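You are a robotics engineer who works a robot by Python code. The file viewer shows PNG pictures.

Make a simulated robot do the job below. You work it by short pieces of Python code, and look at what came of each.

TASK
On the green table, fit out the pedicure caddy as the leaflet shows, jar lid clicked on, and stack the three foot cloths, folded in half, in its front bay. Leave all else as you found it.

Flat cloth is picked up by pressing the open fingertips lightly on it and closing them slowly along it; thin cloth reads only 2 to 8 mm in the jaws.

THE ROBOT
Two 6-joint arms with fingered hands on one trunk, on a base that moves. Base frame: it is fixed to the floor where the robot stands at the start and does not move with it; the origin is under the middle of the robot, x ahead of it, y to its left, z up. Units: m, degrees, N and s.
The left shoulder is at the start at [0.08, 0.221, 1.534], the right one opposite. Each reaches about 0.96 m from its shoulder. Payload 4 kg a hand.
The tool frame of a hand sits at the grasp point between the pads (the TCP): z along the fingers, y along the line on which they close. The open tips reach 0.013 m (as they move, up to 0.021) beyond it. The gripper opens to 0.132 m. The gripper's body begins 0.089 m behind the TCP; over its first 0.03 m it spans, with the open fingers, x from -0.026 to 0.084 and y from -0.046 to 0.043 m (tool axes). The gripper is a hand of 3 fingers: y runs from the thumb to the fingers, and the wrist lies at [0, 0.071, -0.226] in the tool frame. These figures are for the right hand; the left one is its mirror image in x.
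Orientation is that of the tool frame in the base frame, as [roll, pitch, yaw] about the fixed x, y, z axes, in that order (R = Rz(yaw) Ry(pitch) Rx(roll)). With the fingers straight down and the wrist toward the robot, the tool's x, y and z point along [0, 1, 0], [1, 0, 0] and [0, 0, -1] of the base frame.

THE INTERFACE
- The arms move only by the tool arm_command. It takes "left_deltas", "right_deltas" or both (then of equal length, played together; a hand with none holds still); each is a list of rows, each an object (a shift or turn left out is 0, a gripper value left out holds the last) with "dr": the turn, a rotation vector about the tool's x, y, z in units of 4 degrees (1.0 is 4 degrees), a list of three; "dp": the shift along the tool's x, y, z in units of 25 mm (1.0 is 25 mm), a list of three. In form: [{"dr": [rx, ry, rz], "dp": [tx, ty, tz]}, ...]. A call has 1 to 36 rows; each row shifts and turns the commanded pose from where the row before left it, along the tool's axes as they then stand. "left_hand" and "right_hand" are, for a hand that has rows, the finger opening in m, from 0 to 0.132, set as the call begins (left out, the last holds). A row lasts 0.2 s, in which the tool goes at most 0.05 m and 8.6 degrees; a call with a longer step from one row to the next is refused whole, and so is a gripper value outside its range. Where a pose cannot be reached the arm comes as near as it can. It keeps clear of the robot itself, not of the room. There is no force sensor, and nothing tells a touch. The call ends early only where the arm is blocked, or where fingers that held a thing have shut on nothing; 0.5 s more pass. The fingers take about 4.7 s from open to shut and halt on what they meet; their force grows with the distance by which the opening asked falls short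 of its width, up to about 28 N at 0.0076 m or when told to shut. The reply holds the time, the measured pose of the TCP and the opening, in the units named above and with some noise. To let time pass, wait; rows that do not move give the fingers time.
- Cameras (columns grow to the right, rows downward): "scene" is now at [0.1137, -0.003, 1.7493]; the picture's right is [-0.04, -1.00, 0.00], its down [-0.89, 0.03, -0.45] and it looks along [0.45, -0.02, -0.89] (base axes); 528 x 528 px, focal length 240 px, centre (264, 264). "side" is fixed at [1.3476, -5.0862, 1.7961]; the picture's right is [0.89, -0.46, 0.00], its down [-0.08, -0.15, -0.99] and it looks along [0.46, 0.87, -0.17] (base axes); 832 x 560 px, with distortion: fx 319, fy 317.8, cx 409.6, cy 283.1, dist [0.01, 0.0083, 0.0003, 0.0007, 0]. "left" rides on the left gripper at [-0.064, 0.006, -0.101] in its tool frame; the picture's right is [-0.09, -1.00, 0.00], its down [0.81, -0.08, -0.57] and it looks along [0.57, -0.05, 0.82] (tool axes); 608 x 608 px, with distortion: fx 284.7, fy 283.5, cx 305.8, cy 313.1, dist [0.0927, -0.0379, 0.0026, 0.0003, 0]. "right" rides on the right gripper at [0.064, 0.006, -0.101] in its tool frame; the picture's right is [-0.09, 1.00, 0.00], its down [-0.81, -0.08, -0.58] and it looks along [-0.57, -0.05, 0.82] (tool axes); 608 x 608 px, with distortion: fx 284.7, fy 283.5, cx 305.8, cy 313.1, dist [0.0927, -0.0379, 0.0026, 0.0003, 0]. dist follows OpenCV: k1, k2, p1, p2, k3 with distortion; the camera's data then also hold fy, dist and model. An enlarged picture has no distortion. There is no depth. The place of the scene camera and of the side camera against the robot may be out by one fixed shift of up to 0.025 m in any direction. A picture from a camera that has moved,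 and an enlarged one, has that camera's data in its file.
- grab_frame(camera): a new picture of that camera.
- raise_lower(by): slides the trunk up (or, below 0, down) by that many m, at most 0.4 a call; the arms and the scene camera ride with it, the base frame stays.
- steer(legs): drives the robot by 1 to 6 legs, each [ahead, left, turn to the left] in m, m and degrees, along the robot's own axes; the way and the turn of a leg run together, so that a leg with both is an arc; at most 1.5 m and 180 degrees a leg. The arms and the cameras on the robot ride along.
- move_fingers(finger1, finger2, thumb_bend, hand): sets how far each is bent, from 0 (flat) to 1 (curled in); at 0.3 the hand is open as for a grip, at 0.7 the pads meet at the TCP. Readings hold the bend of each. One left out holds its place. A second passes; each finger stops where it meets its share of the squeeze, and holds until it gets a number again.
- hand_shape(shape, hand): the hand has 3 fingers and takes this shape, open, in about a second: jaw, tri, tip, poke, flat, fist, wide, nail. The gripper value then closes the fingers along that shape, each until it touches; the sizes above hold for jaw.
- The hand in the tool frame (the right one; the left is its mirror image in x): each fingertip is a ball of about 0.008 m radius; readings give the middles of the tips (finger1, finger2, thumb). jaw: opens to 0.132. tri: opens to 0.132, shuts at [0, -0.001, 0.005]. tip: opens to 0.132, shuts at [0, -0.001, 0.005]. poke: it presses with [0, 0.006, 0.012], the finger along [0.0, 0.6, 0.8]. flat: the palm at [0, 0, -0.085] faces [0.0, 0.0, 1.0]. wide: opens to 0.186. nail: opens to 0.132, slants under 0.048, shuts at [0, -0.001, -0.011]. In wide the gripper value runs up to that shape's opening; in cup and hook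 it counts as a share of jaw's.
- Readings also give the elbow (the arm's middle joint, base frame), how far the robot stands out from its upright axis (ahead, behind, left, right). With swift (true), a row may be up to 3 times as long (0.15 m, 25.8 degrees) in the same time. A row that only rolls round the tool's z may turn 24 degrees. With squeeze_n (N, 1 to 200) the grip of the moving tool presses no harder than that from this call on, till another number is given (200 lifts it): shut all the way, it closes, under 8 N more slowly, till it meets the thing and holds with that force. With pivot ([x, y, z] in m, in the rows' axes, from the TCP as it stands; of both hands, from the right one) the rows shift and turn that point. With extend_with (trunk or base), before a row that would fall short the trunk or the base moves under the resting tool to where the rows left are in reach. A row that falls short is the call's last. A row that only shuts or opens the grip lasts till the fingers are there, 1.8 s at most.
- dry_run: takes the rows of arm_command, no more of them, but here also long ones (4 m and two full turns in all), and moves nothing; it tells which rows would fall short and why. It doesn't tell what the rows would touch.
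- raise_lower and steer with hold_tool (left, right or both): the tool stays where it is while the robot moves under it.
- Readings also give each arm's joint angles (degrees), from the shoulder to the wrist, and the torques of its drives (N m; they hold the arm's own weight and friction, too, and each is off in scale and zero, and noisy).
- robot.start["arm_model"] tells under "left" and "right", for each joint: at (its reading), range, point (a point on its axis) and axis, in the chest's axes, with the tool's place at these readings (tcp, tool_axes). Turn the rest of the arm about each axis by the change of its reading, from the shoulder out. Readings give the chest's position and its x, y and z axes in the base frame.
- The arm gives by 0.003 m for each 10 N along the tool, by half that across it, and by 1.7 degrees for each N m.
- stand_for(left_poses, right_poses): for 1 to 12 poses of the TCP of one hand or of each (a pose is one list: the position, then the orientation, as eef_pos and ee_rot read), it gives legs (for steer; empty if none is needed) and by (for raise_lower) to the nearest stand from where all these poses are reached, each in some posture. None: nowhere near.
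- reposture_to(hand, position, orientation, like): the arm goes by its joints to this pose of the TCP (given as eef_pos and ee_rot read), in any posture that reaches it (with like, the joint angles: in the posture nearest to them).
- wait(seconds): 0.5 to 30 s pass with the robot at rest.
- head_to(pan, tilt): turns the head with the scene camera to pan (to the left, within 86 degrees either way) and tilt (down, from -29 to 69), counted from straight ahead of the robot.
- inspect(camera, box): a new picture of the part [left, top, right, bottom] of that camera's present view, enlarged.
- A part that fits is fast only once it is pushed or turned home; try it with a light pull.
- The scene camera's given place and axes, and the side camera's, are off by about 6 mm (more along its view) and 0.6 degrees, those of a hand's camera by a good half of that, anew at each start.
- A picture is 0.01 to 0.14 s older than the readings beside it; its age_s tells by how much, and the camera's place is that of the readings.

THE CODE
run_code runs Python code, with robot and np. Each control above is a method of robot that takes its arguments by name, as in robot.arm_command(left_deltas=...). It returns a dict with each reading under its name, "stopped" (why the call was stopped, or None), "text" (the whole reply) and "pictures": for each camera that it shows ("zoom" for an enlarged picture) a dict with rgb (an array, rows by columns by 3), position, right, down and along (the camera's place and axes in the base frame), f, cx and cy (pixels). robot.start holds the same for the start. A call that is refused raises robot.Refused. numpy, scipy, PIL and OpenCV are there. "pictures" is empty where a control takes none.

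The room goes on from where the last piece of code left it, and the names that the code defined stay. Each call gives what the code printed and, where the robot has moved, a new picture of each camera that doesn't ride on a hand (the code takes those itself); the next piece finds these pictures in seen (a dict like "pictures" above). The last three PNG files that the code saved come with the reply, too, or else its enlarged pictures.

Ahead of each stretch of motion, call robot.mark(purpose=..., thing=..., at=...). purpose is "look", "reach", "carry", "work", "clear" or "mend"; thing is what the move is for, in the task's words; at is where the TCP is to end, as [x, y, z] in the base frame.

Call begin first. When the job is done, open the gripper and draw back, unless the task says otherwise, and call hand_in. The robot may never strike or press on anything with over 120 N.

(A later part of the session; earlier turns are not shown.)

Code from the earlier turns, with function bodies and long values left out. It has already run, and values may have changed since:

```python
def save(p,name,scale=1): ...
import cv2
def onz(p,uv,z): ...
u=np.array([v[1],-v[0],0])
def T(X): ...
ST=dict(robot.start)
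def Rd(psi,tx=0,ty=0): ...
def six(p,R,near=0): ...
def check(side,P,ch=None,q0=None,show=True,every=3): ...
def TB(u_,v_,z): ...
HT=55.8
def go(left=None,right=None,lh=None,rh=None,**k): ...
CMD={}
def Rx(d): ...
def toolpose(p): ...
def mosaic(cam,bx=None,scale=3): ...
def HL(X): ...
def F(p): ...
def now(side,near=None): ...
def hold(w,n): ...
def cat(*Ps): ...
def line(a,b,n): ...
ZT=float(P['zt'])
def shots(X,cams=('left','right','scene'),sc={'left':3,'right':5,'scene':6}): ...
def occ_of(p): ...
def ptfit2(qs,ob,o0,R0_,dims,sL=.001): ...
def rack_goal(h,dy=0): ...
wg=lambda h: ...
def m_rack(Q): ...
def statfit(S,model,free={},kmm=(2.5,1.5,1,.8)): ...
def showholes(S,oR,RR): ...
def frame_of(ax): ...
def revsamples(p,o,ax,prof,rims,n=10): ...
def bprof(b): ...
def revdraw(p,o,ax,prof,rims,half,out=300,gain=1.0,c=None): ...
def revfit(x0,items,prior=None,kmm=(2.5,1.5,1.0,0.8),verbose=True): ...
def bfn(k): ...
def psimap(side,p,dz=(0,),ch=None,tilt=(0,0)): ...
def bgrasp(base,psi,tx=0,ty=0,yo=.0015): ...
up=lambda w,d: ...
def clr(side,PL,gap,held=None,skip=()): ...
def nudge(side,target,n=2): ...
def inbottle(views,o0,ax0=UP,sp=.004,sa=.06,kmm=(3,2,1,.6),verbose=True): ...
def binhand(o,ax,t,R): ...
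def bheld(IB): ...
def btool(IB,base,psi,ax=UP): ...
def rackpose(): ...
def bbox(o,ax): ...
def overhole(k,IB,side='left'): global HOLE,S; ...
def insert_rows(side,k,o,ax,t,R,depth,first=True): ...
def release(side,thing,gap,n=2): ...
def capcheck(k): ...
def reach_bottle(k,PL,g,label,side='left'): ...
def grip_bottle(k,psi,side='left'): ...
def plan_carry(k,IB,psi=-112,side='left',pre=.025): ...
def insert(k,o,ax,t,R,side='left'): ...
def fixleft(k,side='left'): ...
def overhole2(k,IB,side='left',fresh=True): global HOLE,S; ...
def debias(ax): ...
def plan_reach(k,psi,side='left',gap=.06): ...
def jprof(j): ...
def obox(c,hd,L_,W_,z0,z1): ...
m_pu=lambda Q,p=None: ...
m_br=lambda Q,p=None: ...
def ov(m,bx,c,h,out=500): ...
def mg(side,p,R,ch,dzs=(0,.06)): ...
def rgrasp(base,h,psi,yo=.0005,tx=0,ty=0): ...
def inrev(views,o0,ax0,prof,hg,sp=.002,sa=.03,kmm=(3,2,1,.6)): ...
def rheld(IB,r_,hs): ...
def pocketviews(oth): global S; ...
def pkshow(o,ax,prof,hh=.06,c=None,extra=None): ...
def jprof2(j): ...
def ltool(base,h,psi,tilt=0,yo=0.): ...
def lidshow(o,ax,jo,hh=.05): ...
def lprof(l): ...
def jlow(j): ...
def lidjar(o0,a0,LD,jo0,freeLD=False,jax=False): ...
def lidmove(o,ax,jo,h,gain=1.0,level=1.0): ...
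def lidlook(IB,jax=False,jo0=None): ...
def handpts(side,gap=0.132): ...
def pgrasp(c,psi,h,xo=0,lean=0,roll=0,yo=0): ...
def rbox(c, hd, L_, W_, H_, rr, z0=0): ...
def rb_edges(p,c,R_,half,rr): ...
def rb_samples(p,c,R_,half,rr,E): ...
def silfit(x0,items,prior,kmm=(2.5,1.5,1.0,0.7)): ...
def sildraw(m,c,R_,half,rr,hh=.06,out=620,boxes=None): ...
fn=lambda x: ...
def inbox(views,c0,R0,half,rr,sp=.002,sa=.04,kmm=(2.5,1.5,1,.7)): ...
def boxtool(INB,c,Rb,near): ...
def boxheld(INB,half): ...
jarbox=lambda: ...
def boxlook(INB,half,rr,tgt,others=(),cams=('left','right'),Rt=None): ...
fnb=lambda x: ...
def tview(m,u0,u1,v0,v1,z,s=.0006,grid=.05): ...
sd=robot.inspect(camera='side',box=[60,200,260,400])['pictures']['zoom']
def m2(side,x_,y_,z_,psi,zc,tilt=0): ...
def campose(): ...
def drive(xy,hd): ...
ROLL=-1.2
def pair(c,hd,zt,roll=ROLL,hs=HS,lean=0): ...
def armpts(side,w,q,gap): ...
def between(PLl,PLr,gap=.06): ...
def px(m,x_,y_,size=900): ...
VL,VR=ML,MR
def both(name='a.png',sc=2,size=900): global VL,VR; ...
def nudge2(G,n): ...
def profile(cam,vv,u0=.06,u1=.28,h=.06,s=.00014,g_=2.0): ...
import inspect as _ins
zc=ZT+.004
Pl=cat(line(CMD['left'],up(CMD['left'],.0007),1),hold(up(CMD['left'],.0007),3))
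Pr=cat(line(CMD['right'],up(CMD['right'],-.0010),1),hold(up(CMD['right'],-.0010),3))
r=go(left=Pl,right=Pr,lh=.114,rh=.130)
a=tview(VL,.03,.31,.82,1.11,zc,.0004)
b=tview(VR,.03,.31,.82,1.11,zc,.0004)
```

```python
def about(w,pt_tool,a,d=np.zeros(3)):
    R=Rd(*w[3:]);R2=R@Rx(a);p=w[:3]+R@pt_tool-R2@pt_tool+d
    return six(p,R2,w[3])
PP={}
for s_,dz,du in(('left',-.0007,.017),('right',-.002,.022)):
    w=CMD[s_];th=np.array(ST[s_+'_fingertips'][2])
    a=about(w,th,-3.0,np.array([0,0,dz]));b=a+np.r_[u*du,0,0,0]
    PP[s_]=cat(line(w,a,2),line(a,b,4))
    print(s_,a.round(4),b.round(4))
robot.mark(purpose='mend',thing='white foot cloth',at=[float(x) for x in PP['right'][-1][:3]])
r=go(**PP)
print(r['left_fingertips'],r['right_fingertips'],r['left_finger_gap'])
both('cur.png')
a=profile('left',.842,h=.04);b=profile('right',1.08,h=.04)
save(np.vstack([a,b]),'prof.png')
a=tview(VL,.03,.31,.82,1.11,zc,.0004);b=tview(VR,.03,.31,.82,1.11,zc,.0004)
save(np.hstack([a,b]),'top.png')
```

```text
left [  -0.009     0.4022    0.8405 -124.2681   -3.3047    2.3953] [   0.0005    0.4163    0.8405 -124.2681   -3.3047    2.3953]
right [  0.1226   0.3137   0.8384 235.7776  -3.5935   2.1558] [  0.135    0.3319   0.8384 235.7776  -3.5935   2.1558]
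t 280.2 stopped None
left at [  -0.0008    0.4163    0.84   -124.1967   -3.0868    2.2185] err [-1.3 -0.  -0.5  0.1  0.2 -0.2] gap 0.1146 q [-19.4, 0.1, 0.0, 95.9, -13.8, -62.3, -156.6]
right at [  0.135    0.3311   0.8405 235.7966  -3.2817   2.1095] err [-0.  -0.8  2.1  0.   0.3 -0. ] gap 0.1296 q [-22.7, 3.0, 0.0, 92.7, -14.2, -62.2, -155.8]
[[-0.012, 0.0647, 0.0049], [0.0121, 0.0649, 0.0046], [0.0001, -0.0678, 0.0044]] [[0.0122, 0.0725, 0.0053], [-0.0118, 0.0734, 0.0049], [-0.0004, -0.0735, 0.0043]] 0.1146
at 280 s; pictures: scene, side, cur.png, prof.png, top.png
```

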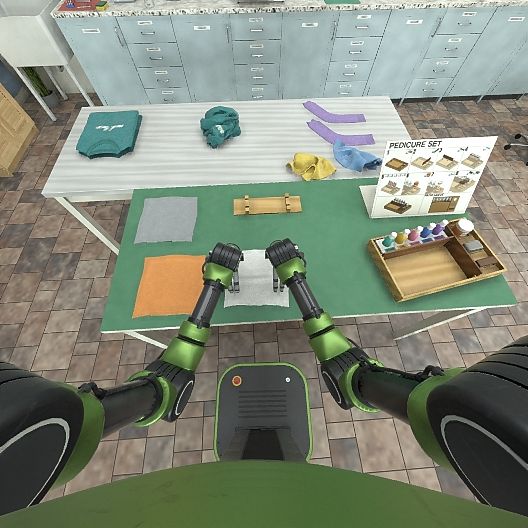

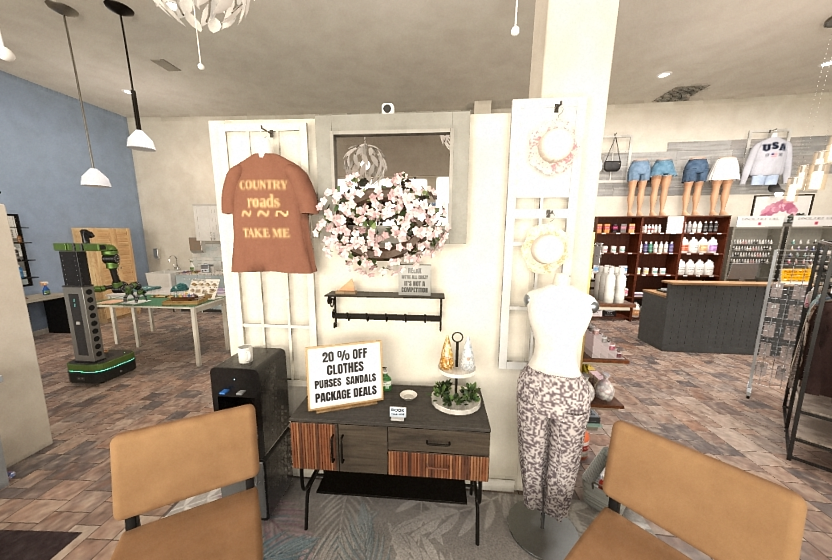

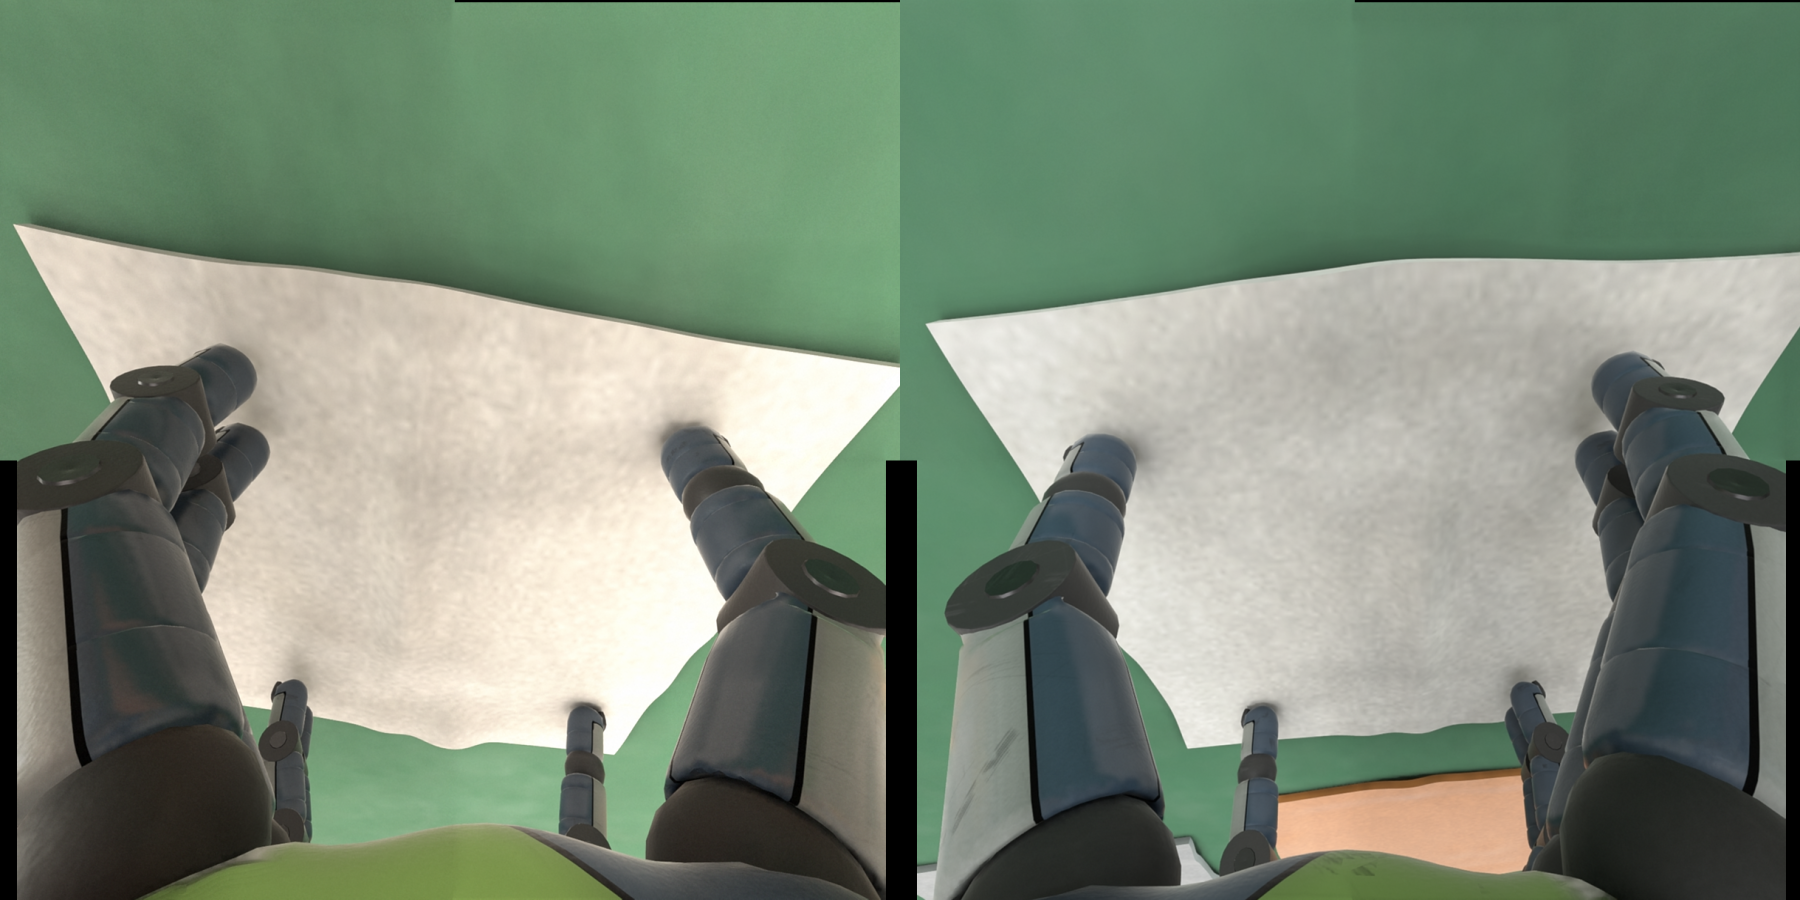

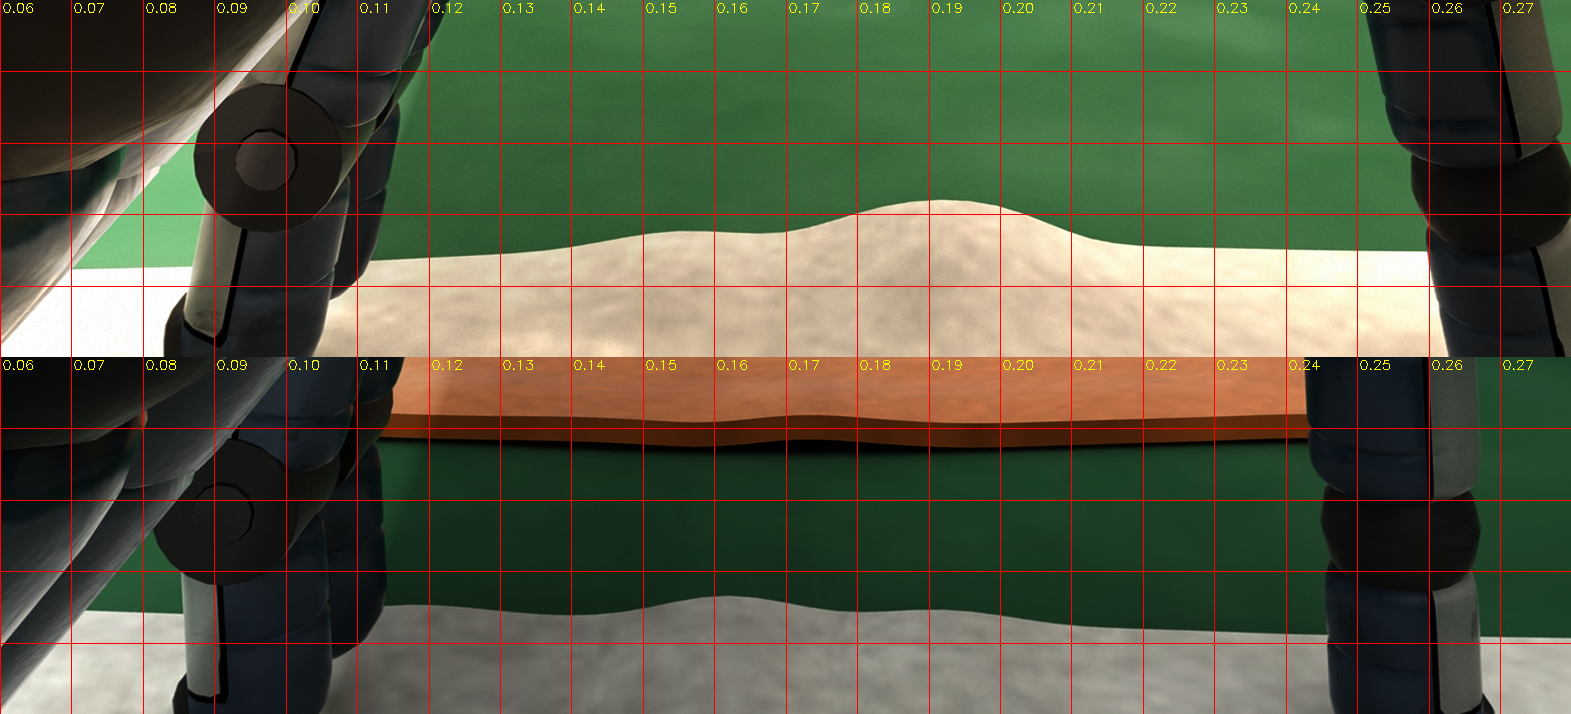

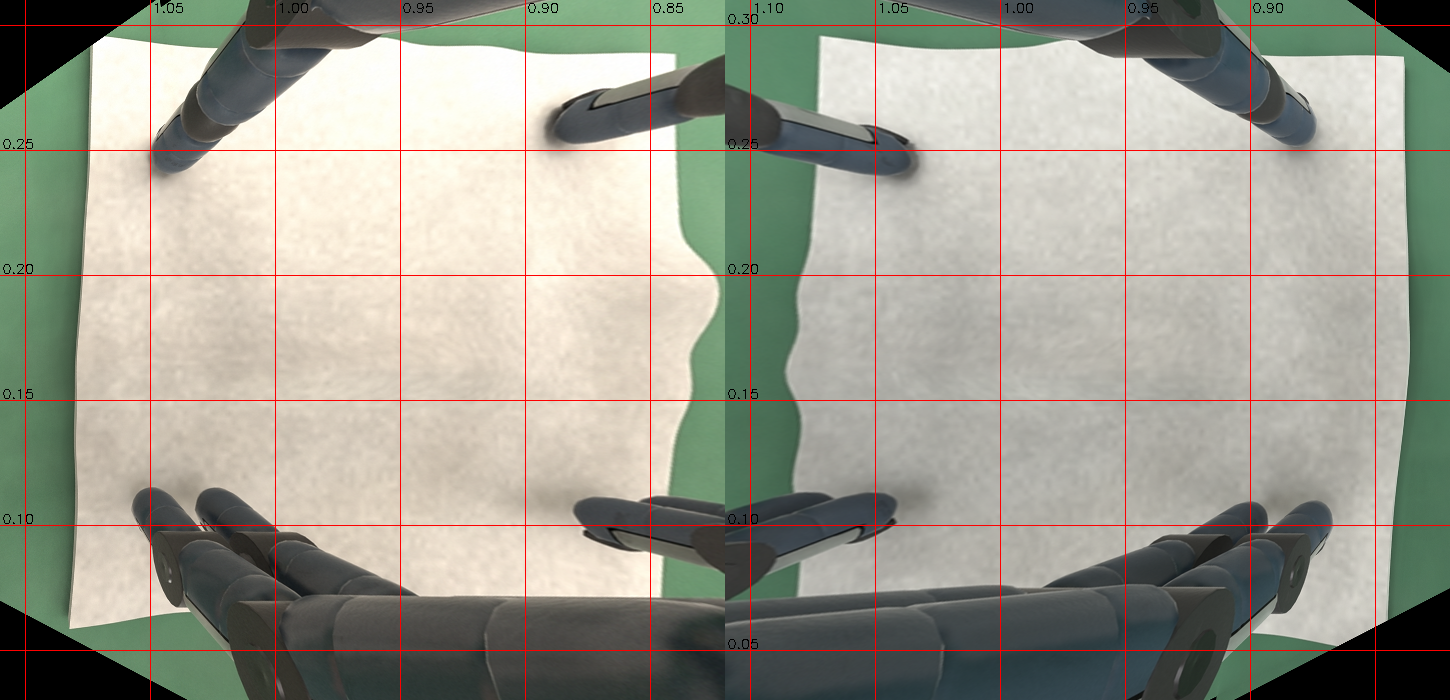

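```python
def tool1(side,uu,vv,zt,hd=HT,roll=ROLL):
    R=Rd(hd+180)@Rx(roll);return six(np.r_[TB(uu,vv,0)[:2],zt+.008]-R@[0,0,.0048],R,CMD[side][3])
Gp={'left':tool1('left',.1768,1.040,ZT+.0015,HT-1.5),'right':tool1('right',.1705,.882,ZT+.0015,HT-1.5)}
robot.mark(purpose='reach',thing='white foot cloth',at=[float(x) for x in Gp['right'][:3]])
PP={}
for s_ in Gp:
    w=CMD[s_];d=Gp[s_]-now(s_);g1=w+d
    PP[s_]=cat(line(w,up(w,.006),1),line(up(w,.006),up(g1,.012),14),line(up(g1,.012),up(g1,.008),3))
    print(s_,g1.round(4))
r=go(**PP,lh=.030,rh=.030)
print(r['left_fingertips'],r['right_fingertips'])
```

```text
left [   0.0012    0.4126    0.8369 -125.8229   -1.1273    0.8972]
right [  0.1278   0.3198   0.8343 234.2482  -1.2149   0.6958]
t 284.5 stopped None
left at [  -0.0002    0.4126    0.8447 -125.6      -1.301     0.9314] err [-1.4 -0.  -0.2  0.2 -0.2  0. ] gap 0.03 q [-20.2, -1.5, 0.0, 98.2, -14.2, -60.6, -157.1]
right at [  0.1282   0.3187   0.8442 233.9969  -1.1471   0.4627] err [ 0.4 -1.1  1.9 -0.3  0.1 -0.2] gap 0.0297 q [-24.3, -0.4, 0.0, 96.8, -17.7, -61.4, -151.7]
[[-0.0121, 0.0216, 0.0065], [0.0116, 0.0237, 0.0041], [-0.0002, -0.0229, 0.0032]] [[0.0116, 0.0233, 0.0045], [-0.0122, 0.0235, 0.0056], [0.0004, -0.0237, 0.0039]]
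at 284 s; pictures: scene, side
```

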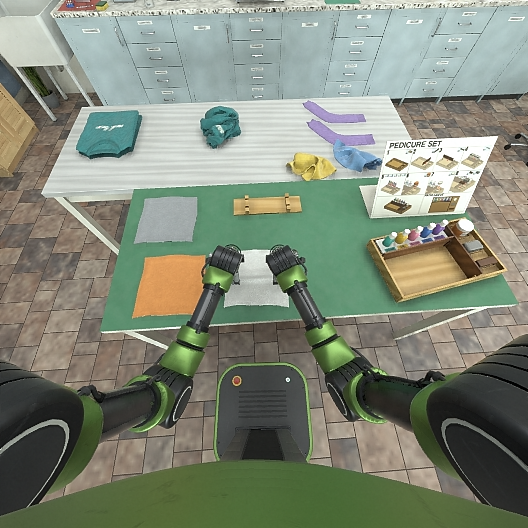

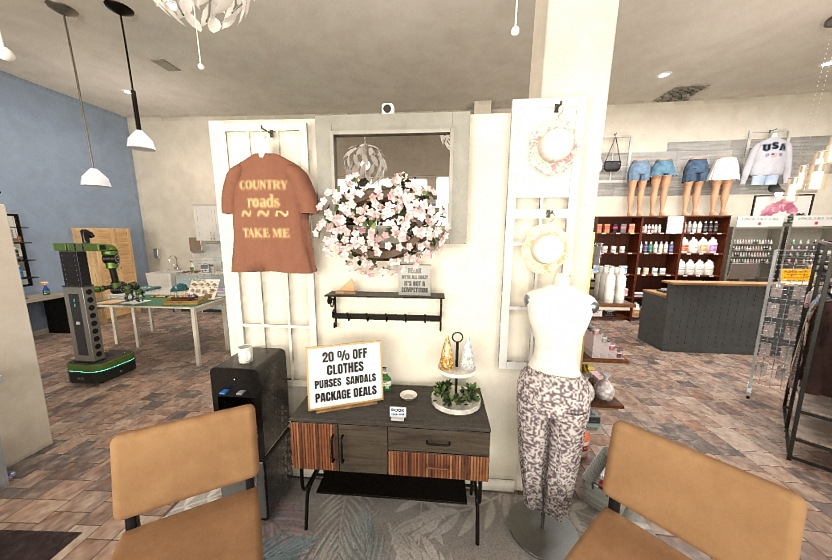

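```python
for s_ in('left','right'):
    for k in range(2):
        p=robot.grab_frame(camera=s_);pic=p['pictures'][s_];pic['cam']=s_
        print([k_ for k_ in p.keys()][:8],[k_ for k_ in pic.keys()])
        break
    t_,R_=toolpose(pic)
    tp=np.array(ST[s_+'_fingertips'])@R_.T+t_
    print(s_,[ (T(x).round(4),round(x[2]-.008-ZT,4)) for x in tp])
```

```text
['stopped', 'text', 'taken', 'pictures'] ['position', 'right', 'down', 'along', 'f', 'cx', 'cy', 'fy', 'dist', 'model', 'age_s', 'rgb', 'cam']
left [(array([0.1551, 1.0525]), np.float64(0.0086)), (array([0.1525, 1.0289]), np.float64(0.0111)), (array([0.1994, 1.0395]), np.float64(0.0106))]
['stopped', 'text', 'taken', 'pictures'] ['position', 'right', 'down', 'along', 'f', 'cx', 'cy', 'fy', 'dist', 'model', 'age_s', 'rgb', 'cam']
right [(array([0.1466, 0.8704]), np.float64(0.0102)), (array([0.1472, 0.8942]), np.float64(0.0089)), (array([0.194 , 0.8801]), np.float64(0.0096))]
at 284 s; pictures: none, as the robot has not moved
```

```python
gl=about(CMD['left'],np.array([0,0,.0048]),-1.2,np.array([0,0,-.0085]));gr=up(CMD['right'],-.008)
r=go(left=line(CMD['left'],gl,2),right=line(CMD['right'],gr,2))
robot.mark(purpose='work',thing='white foot cloth',at=[float(x) for x in gr[:3]])
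r=go(left=hold(gl,5),right=hold(gr,5),lh=0,rh=0)
print(r['left_fingertips'],r['right_fingertips'])
both('cur.png')
```

```text
t 285.5 stopped None
left at [  -0.0004    0.413     0.8373 -125.6      -2.1954    1.5717] err [-1.7  0.3  0.9  0.2 -0.1 -0. ] gap 0.0303 q [-19.8, -0.8, 0.0, 96.3, -13.6, -60.4, -157.3]
right at [  0.128    0.3188   0.8372 233.9981  -1.0075   0.4848] err [ 0.2 -1.   2.9 -0.3  0.2 -0.2] gap 0.0297 q [-24.3, -0.4, 0.0, 95.5, -17.9, -60.2, -151.2]
t 288.5 stopped None
left at [  -0.0004    0.4127    0.8369 -125.6      -2.1954    1.5717] err [-1.7  0.   0.5  0.2 -0.1 -0. ] gap 0.006 q [-19.9, -0.8, 0.0, 96.3, -13.6, -60.5, -157.3]
right at [  0.1274   0.3194   0.8366 234.0979  -1.0893   0.5417] err [-0.4 -0.4  2.3 -0.2  0.1 -0.2] gap 0.0075 q [-24.3, -0.3, 0.0, 95.4, -17.8, -60.1, -151.2]
[[-0.0119, 0.0002, 0.0041], [0.0123, 0.0006, 0.0028], [0.0001, -0.0164, 0.0029]] [[0.0121, 0.0009, 0.0023], [-0.0119, 0.0023, 0.0028], [-0.0001, -0.0144, 0.0016]]
at 289 s; pictures: scene, side, cur.png
```

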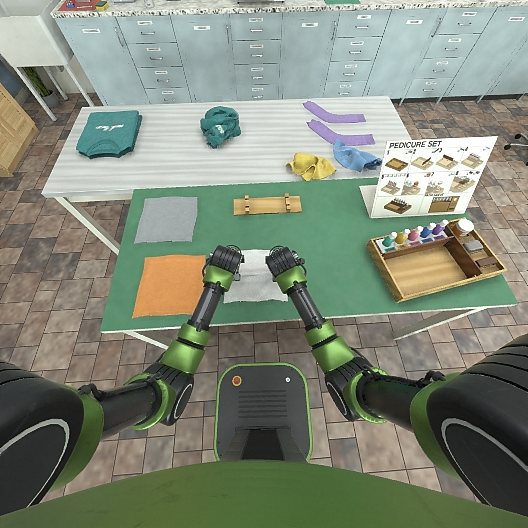

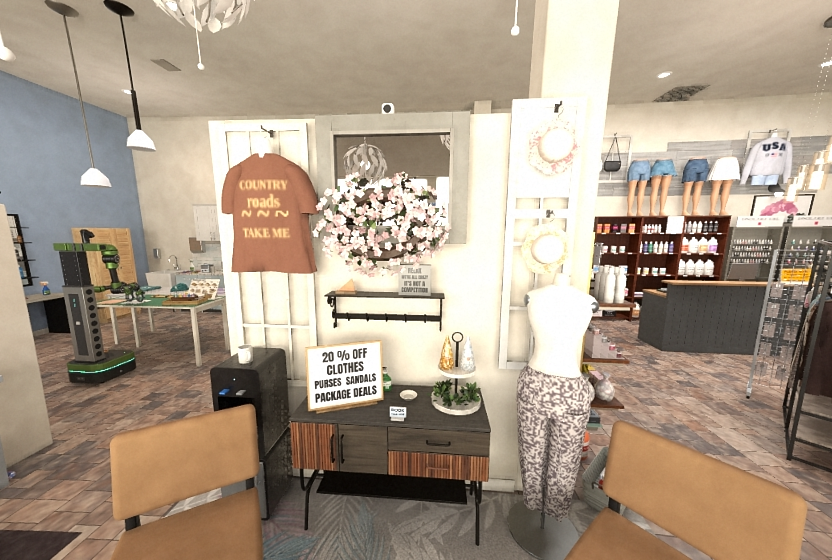

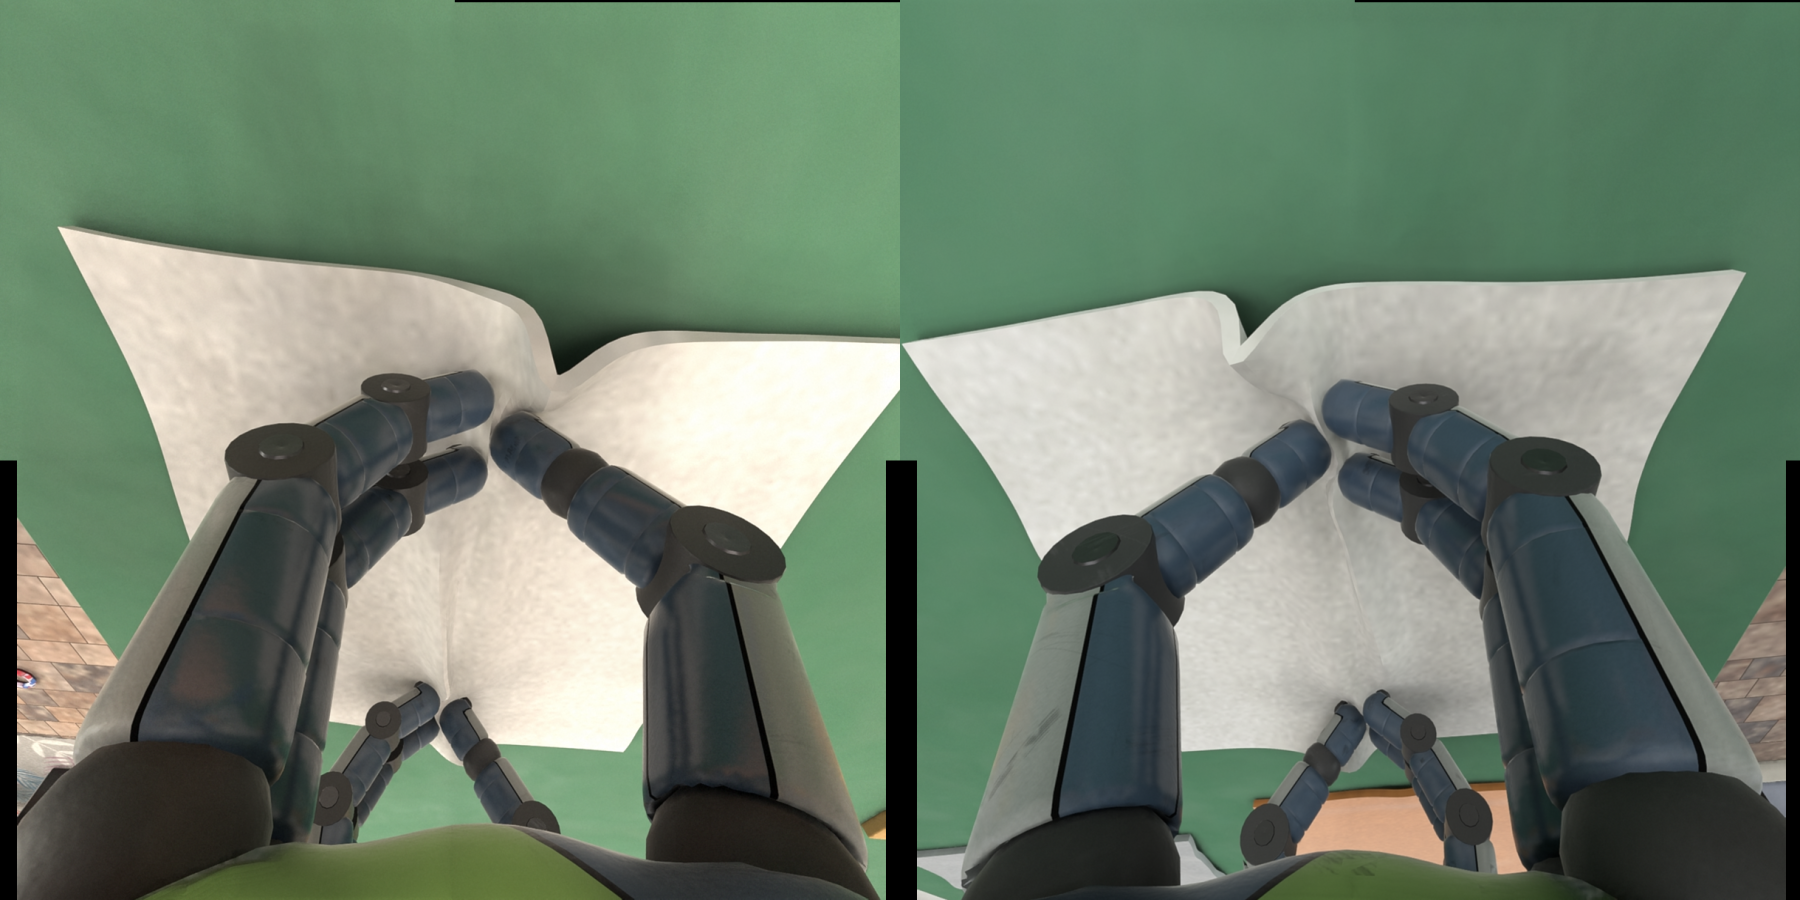

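```python
H=.172
PP={s_:line(CMD[s_],up(CMD[s_],H),10) for s_ in('left','right')}
for s_ in PP:check(s_,PP[s_],show=False)
robot.mark(purpose='work',thing='white foot cloth',at=[float(x) for x in PP['right'][-1][:3]])
r=go(**PP)
print(r['left_fingertips'],r['right_fingertips'])
both('cur.png')
m=mosaic('scene',[180,220,340,340],6);m['tag']='x';save(m['rgb'],'scene.png')
```

```text
left rows 10 worst margin(deg,row,joint) (np.float64(8.1), 10, 5) err 0.0000 max dq 3.5 min elbow z 1.07
right rows 10 worst margin(deg,row,joint) (np.float64(12.1), 10, 5) err 0.0000 max dq 3.4 min elbow z 1.07
t 291.1 stopped None
left at [   0.0002    0.4127    1.0079 -125.7      -2.2738    1.6339] err [-1.1  0.  -0.5  0.1 -0.2  0. ] gap 0.0057 q [-20.0, 5.2, 0.0, 118.9, -11.9, -88.5, -163.8]
right at [  0.1275   0.3193   1.0079 233.9979  -1.0884   0.5436] err [-0.3 -0.5  1.6 -0.3  0.1 -0.2] gap 0.0066 q [-24.4, 5.4, 0.0, 118.3, -15.5, -87.6, -159.6]
[[-0.0126, 0.0003, 0.0043], [0.0123, 0.0006, 0.0028], [0.0001, -0.0164, 0.0029]] [[0.0121, 0.0009, 0.0023], [-0.0115, 0.0008, 0.0032], [-0.0001, -0.0144, 0.0016]]
at 292 s; pictures: scene, side, cur.png, scene.png
```

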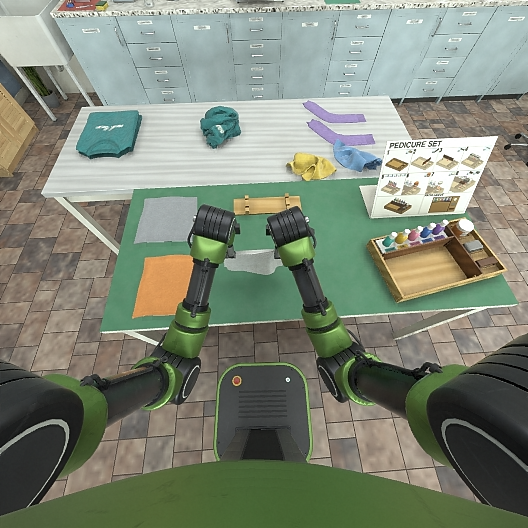

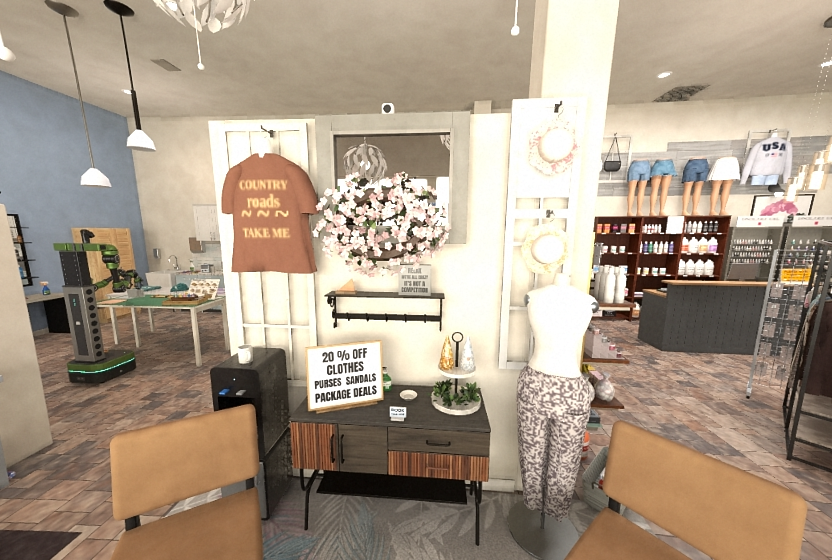

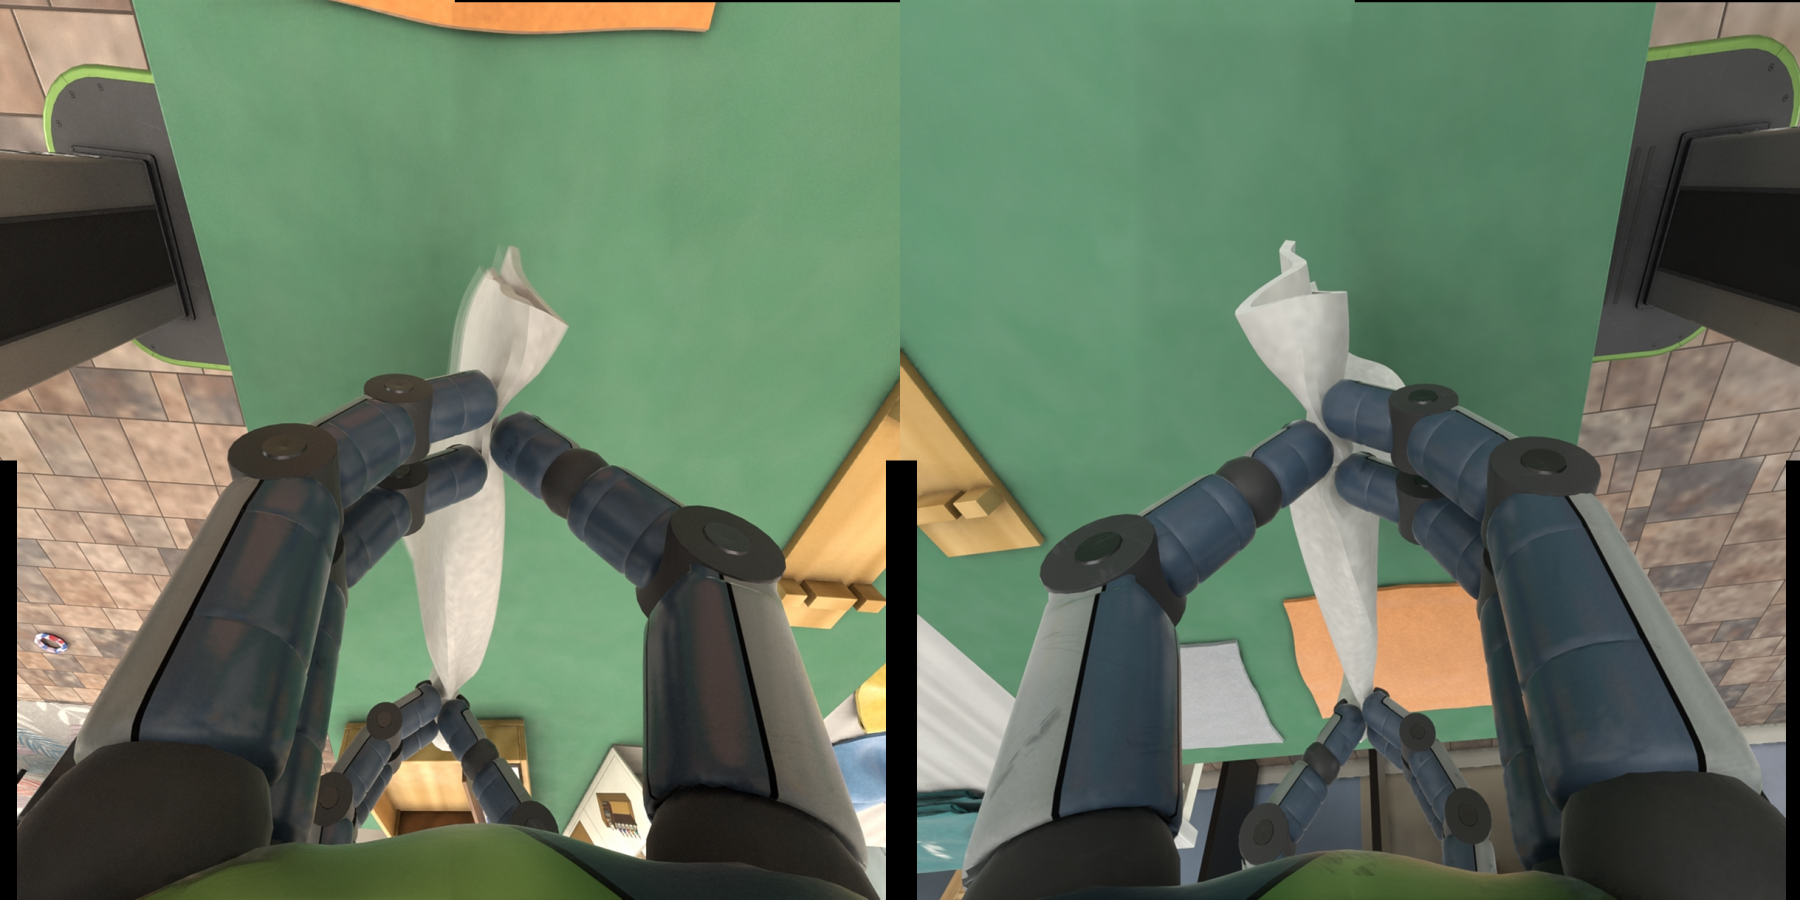

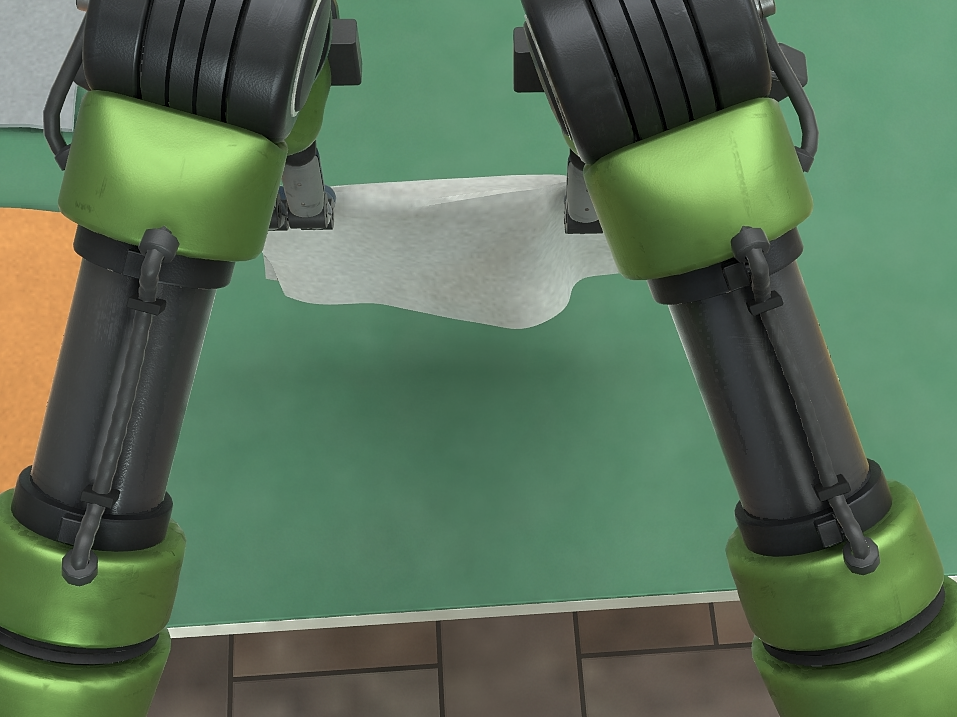

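```python
ML=mosaic('left',[240,130,420,330],5);MR_=mosaic('right',[200,130,380,330],5);ML['tag']=MR_['tag']='x'
save(np.hstack([ML['rgb'],MR_['rgb']]),'ends.png')
ms=mosaic('scene',[210,235,300,285],6);ms['tag']='x';save(cv2.resize(ms['rgb'],None,fx=2,fy=2,interpolation=cv2.INTER_CUBIC),'scene.png')
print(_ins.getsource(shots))
sd=shots([now('left')[:3]+[0,0,.05],now('right')[:3]-[0,0,.22],now('left')[:3]+[-.2,0,0],now('right')[:3]+[.2,0,0]],('side',),{'side':6})['side']
save(cv2.resize(sd['rgb'],None,fx=3,fy=3,interpolation=cv2.INTER_CUBIC),'side.png')
```

```text
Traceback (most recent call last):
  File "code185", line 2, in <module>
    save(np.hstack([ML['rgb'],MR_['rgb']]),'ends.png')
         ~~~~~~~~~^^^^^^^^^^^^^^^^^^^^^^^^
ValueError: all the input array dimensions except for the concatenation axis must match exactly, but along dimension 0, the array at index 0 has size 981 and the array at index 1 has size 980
at 292 s; pictures: 2353_zoom.png, 2354_zoom.png, 2355_zoom.png
```

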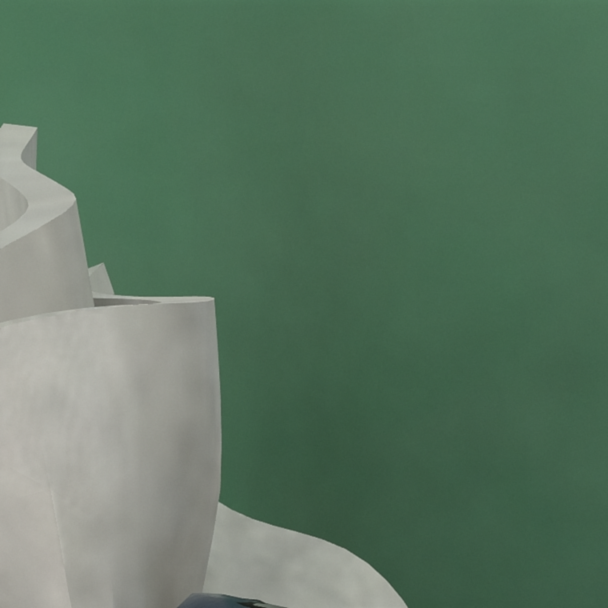

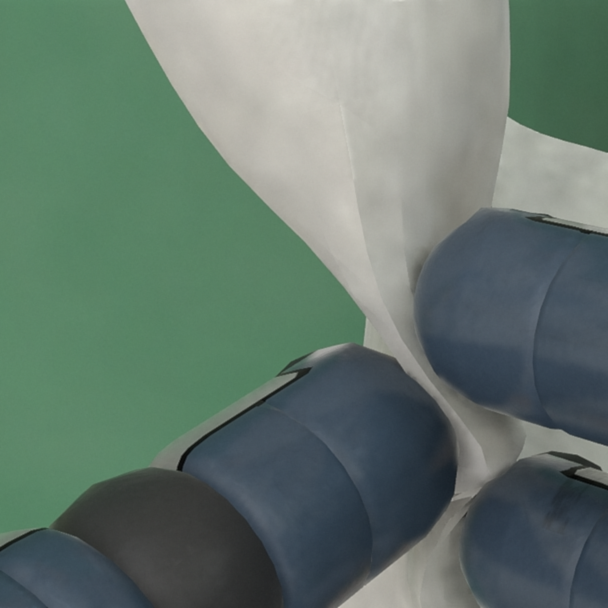

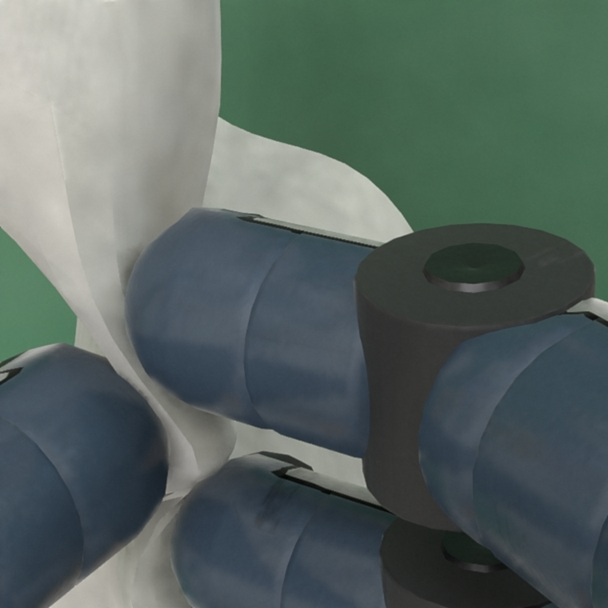

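```python
save(np.hstack([ML['rgb'][:975],MR_['rgb'][:975]]),'ends.png')
ms=mosaic('scene',[210,235,300,285],6);ms['tag']='x';save(cv2.resize(ms['rgb'],None,fx=2,fy=2,interpolation=cv2.INTER_CUBIC),'scene.png')
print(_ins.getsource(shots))
sd=shots([now('left')[:3]+[0,0,.05],now('right')[:3]-[0,0,.22],now('left')[:3]+[-.2,0,0],now('right')[:3]+[.2,0,0]],('side',),{'side':6})['side']
save(cv2.resize(sd['rgb'],None,fx=3,fy=3,interpolation=cv2.INTER_CUBIC),'side.png')
```

```text
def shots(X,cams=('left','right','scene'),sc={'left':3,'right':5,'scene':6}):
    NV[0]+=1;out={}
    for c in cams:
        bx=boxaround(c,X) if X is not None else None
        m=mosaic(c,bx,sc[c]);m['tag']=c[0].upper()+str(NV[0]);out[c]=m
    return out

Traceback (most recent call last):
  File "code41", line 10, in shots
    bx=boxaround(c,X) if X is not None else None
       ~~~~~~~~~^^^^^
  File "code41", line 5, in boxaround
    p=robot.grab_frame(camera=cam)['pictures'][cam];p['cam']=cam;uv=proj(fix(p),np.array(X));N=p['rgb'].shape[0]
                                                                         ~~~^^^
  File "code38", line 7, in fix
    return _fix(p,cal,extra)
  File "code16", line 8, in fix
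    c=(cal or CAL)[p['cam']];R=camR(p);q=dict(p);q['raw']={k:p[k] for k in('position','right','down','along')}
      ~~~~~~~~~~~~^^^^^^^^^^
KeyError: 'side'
at 292 s; pictures: ends.png, scene.png
```

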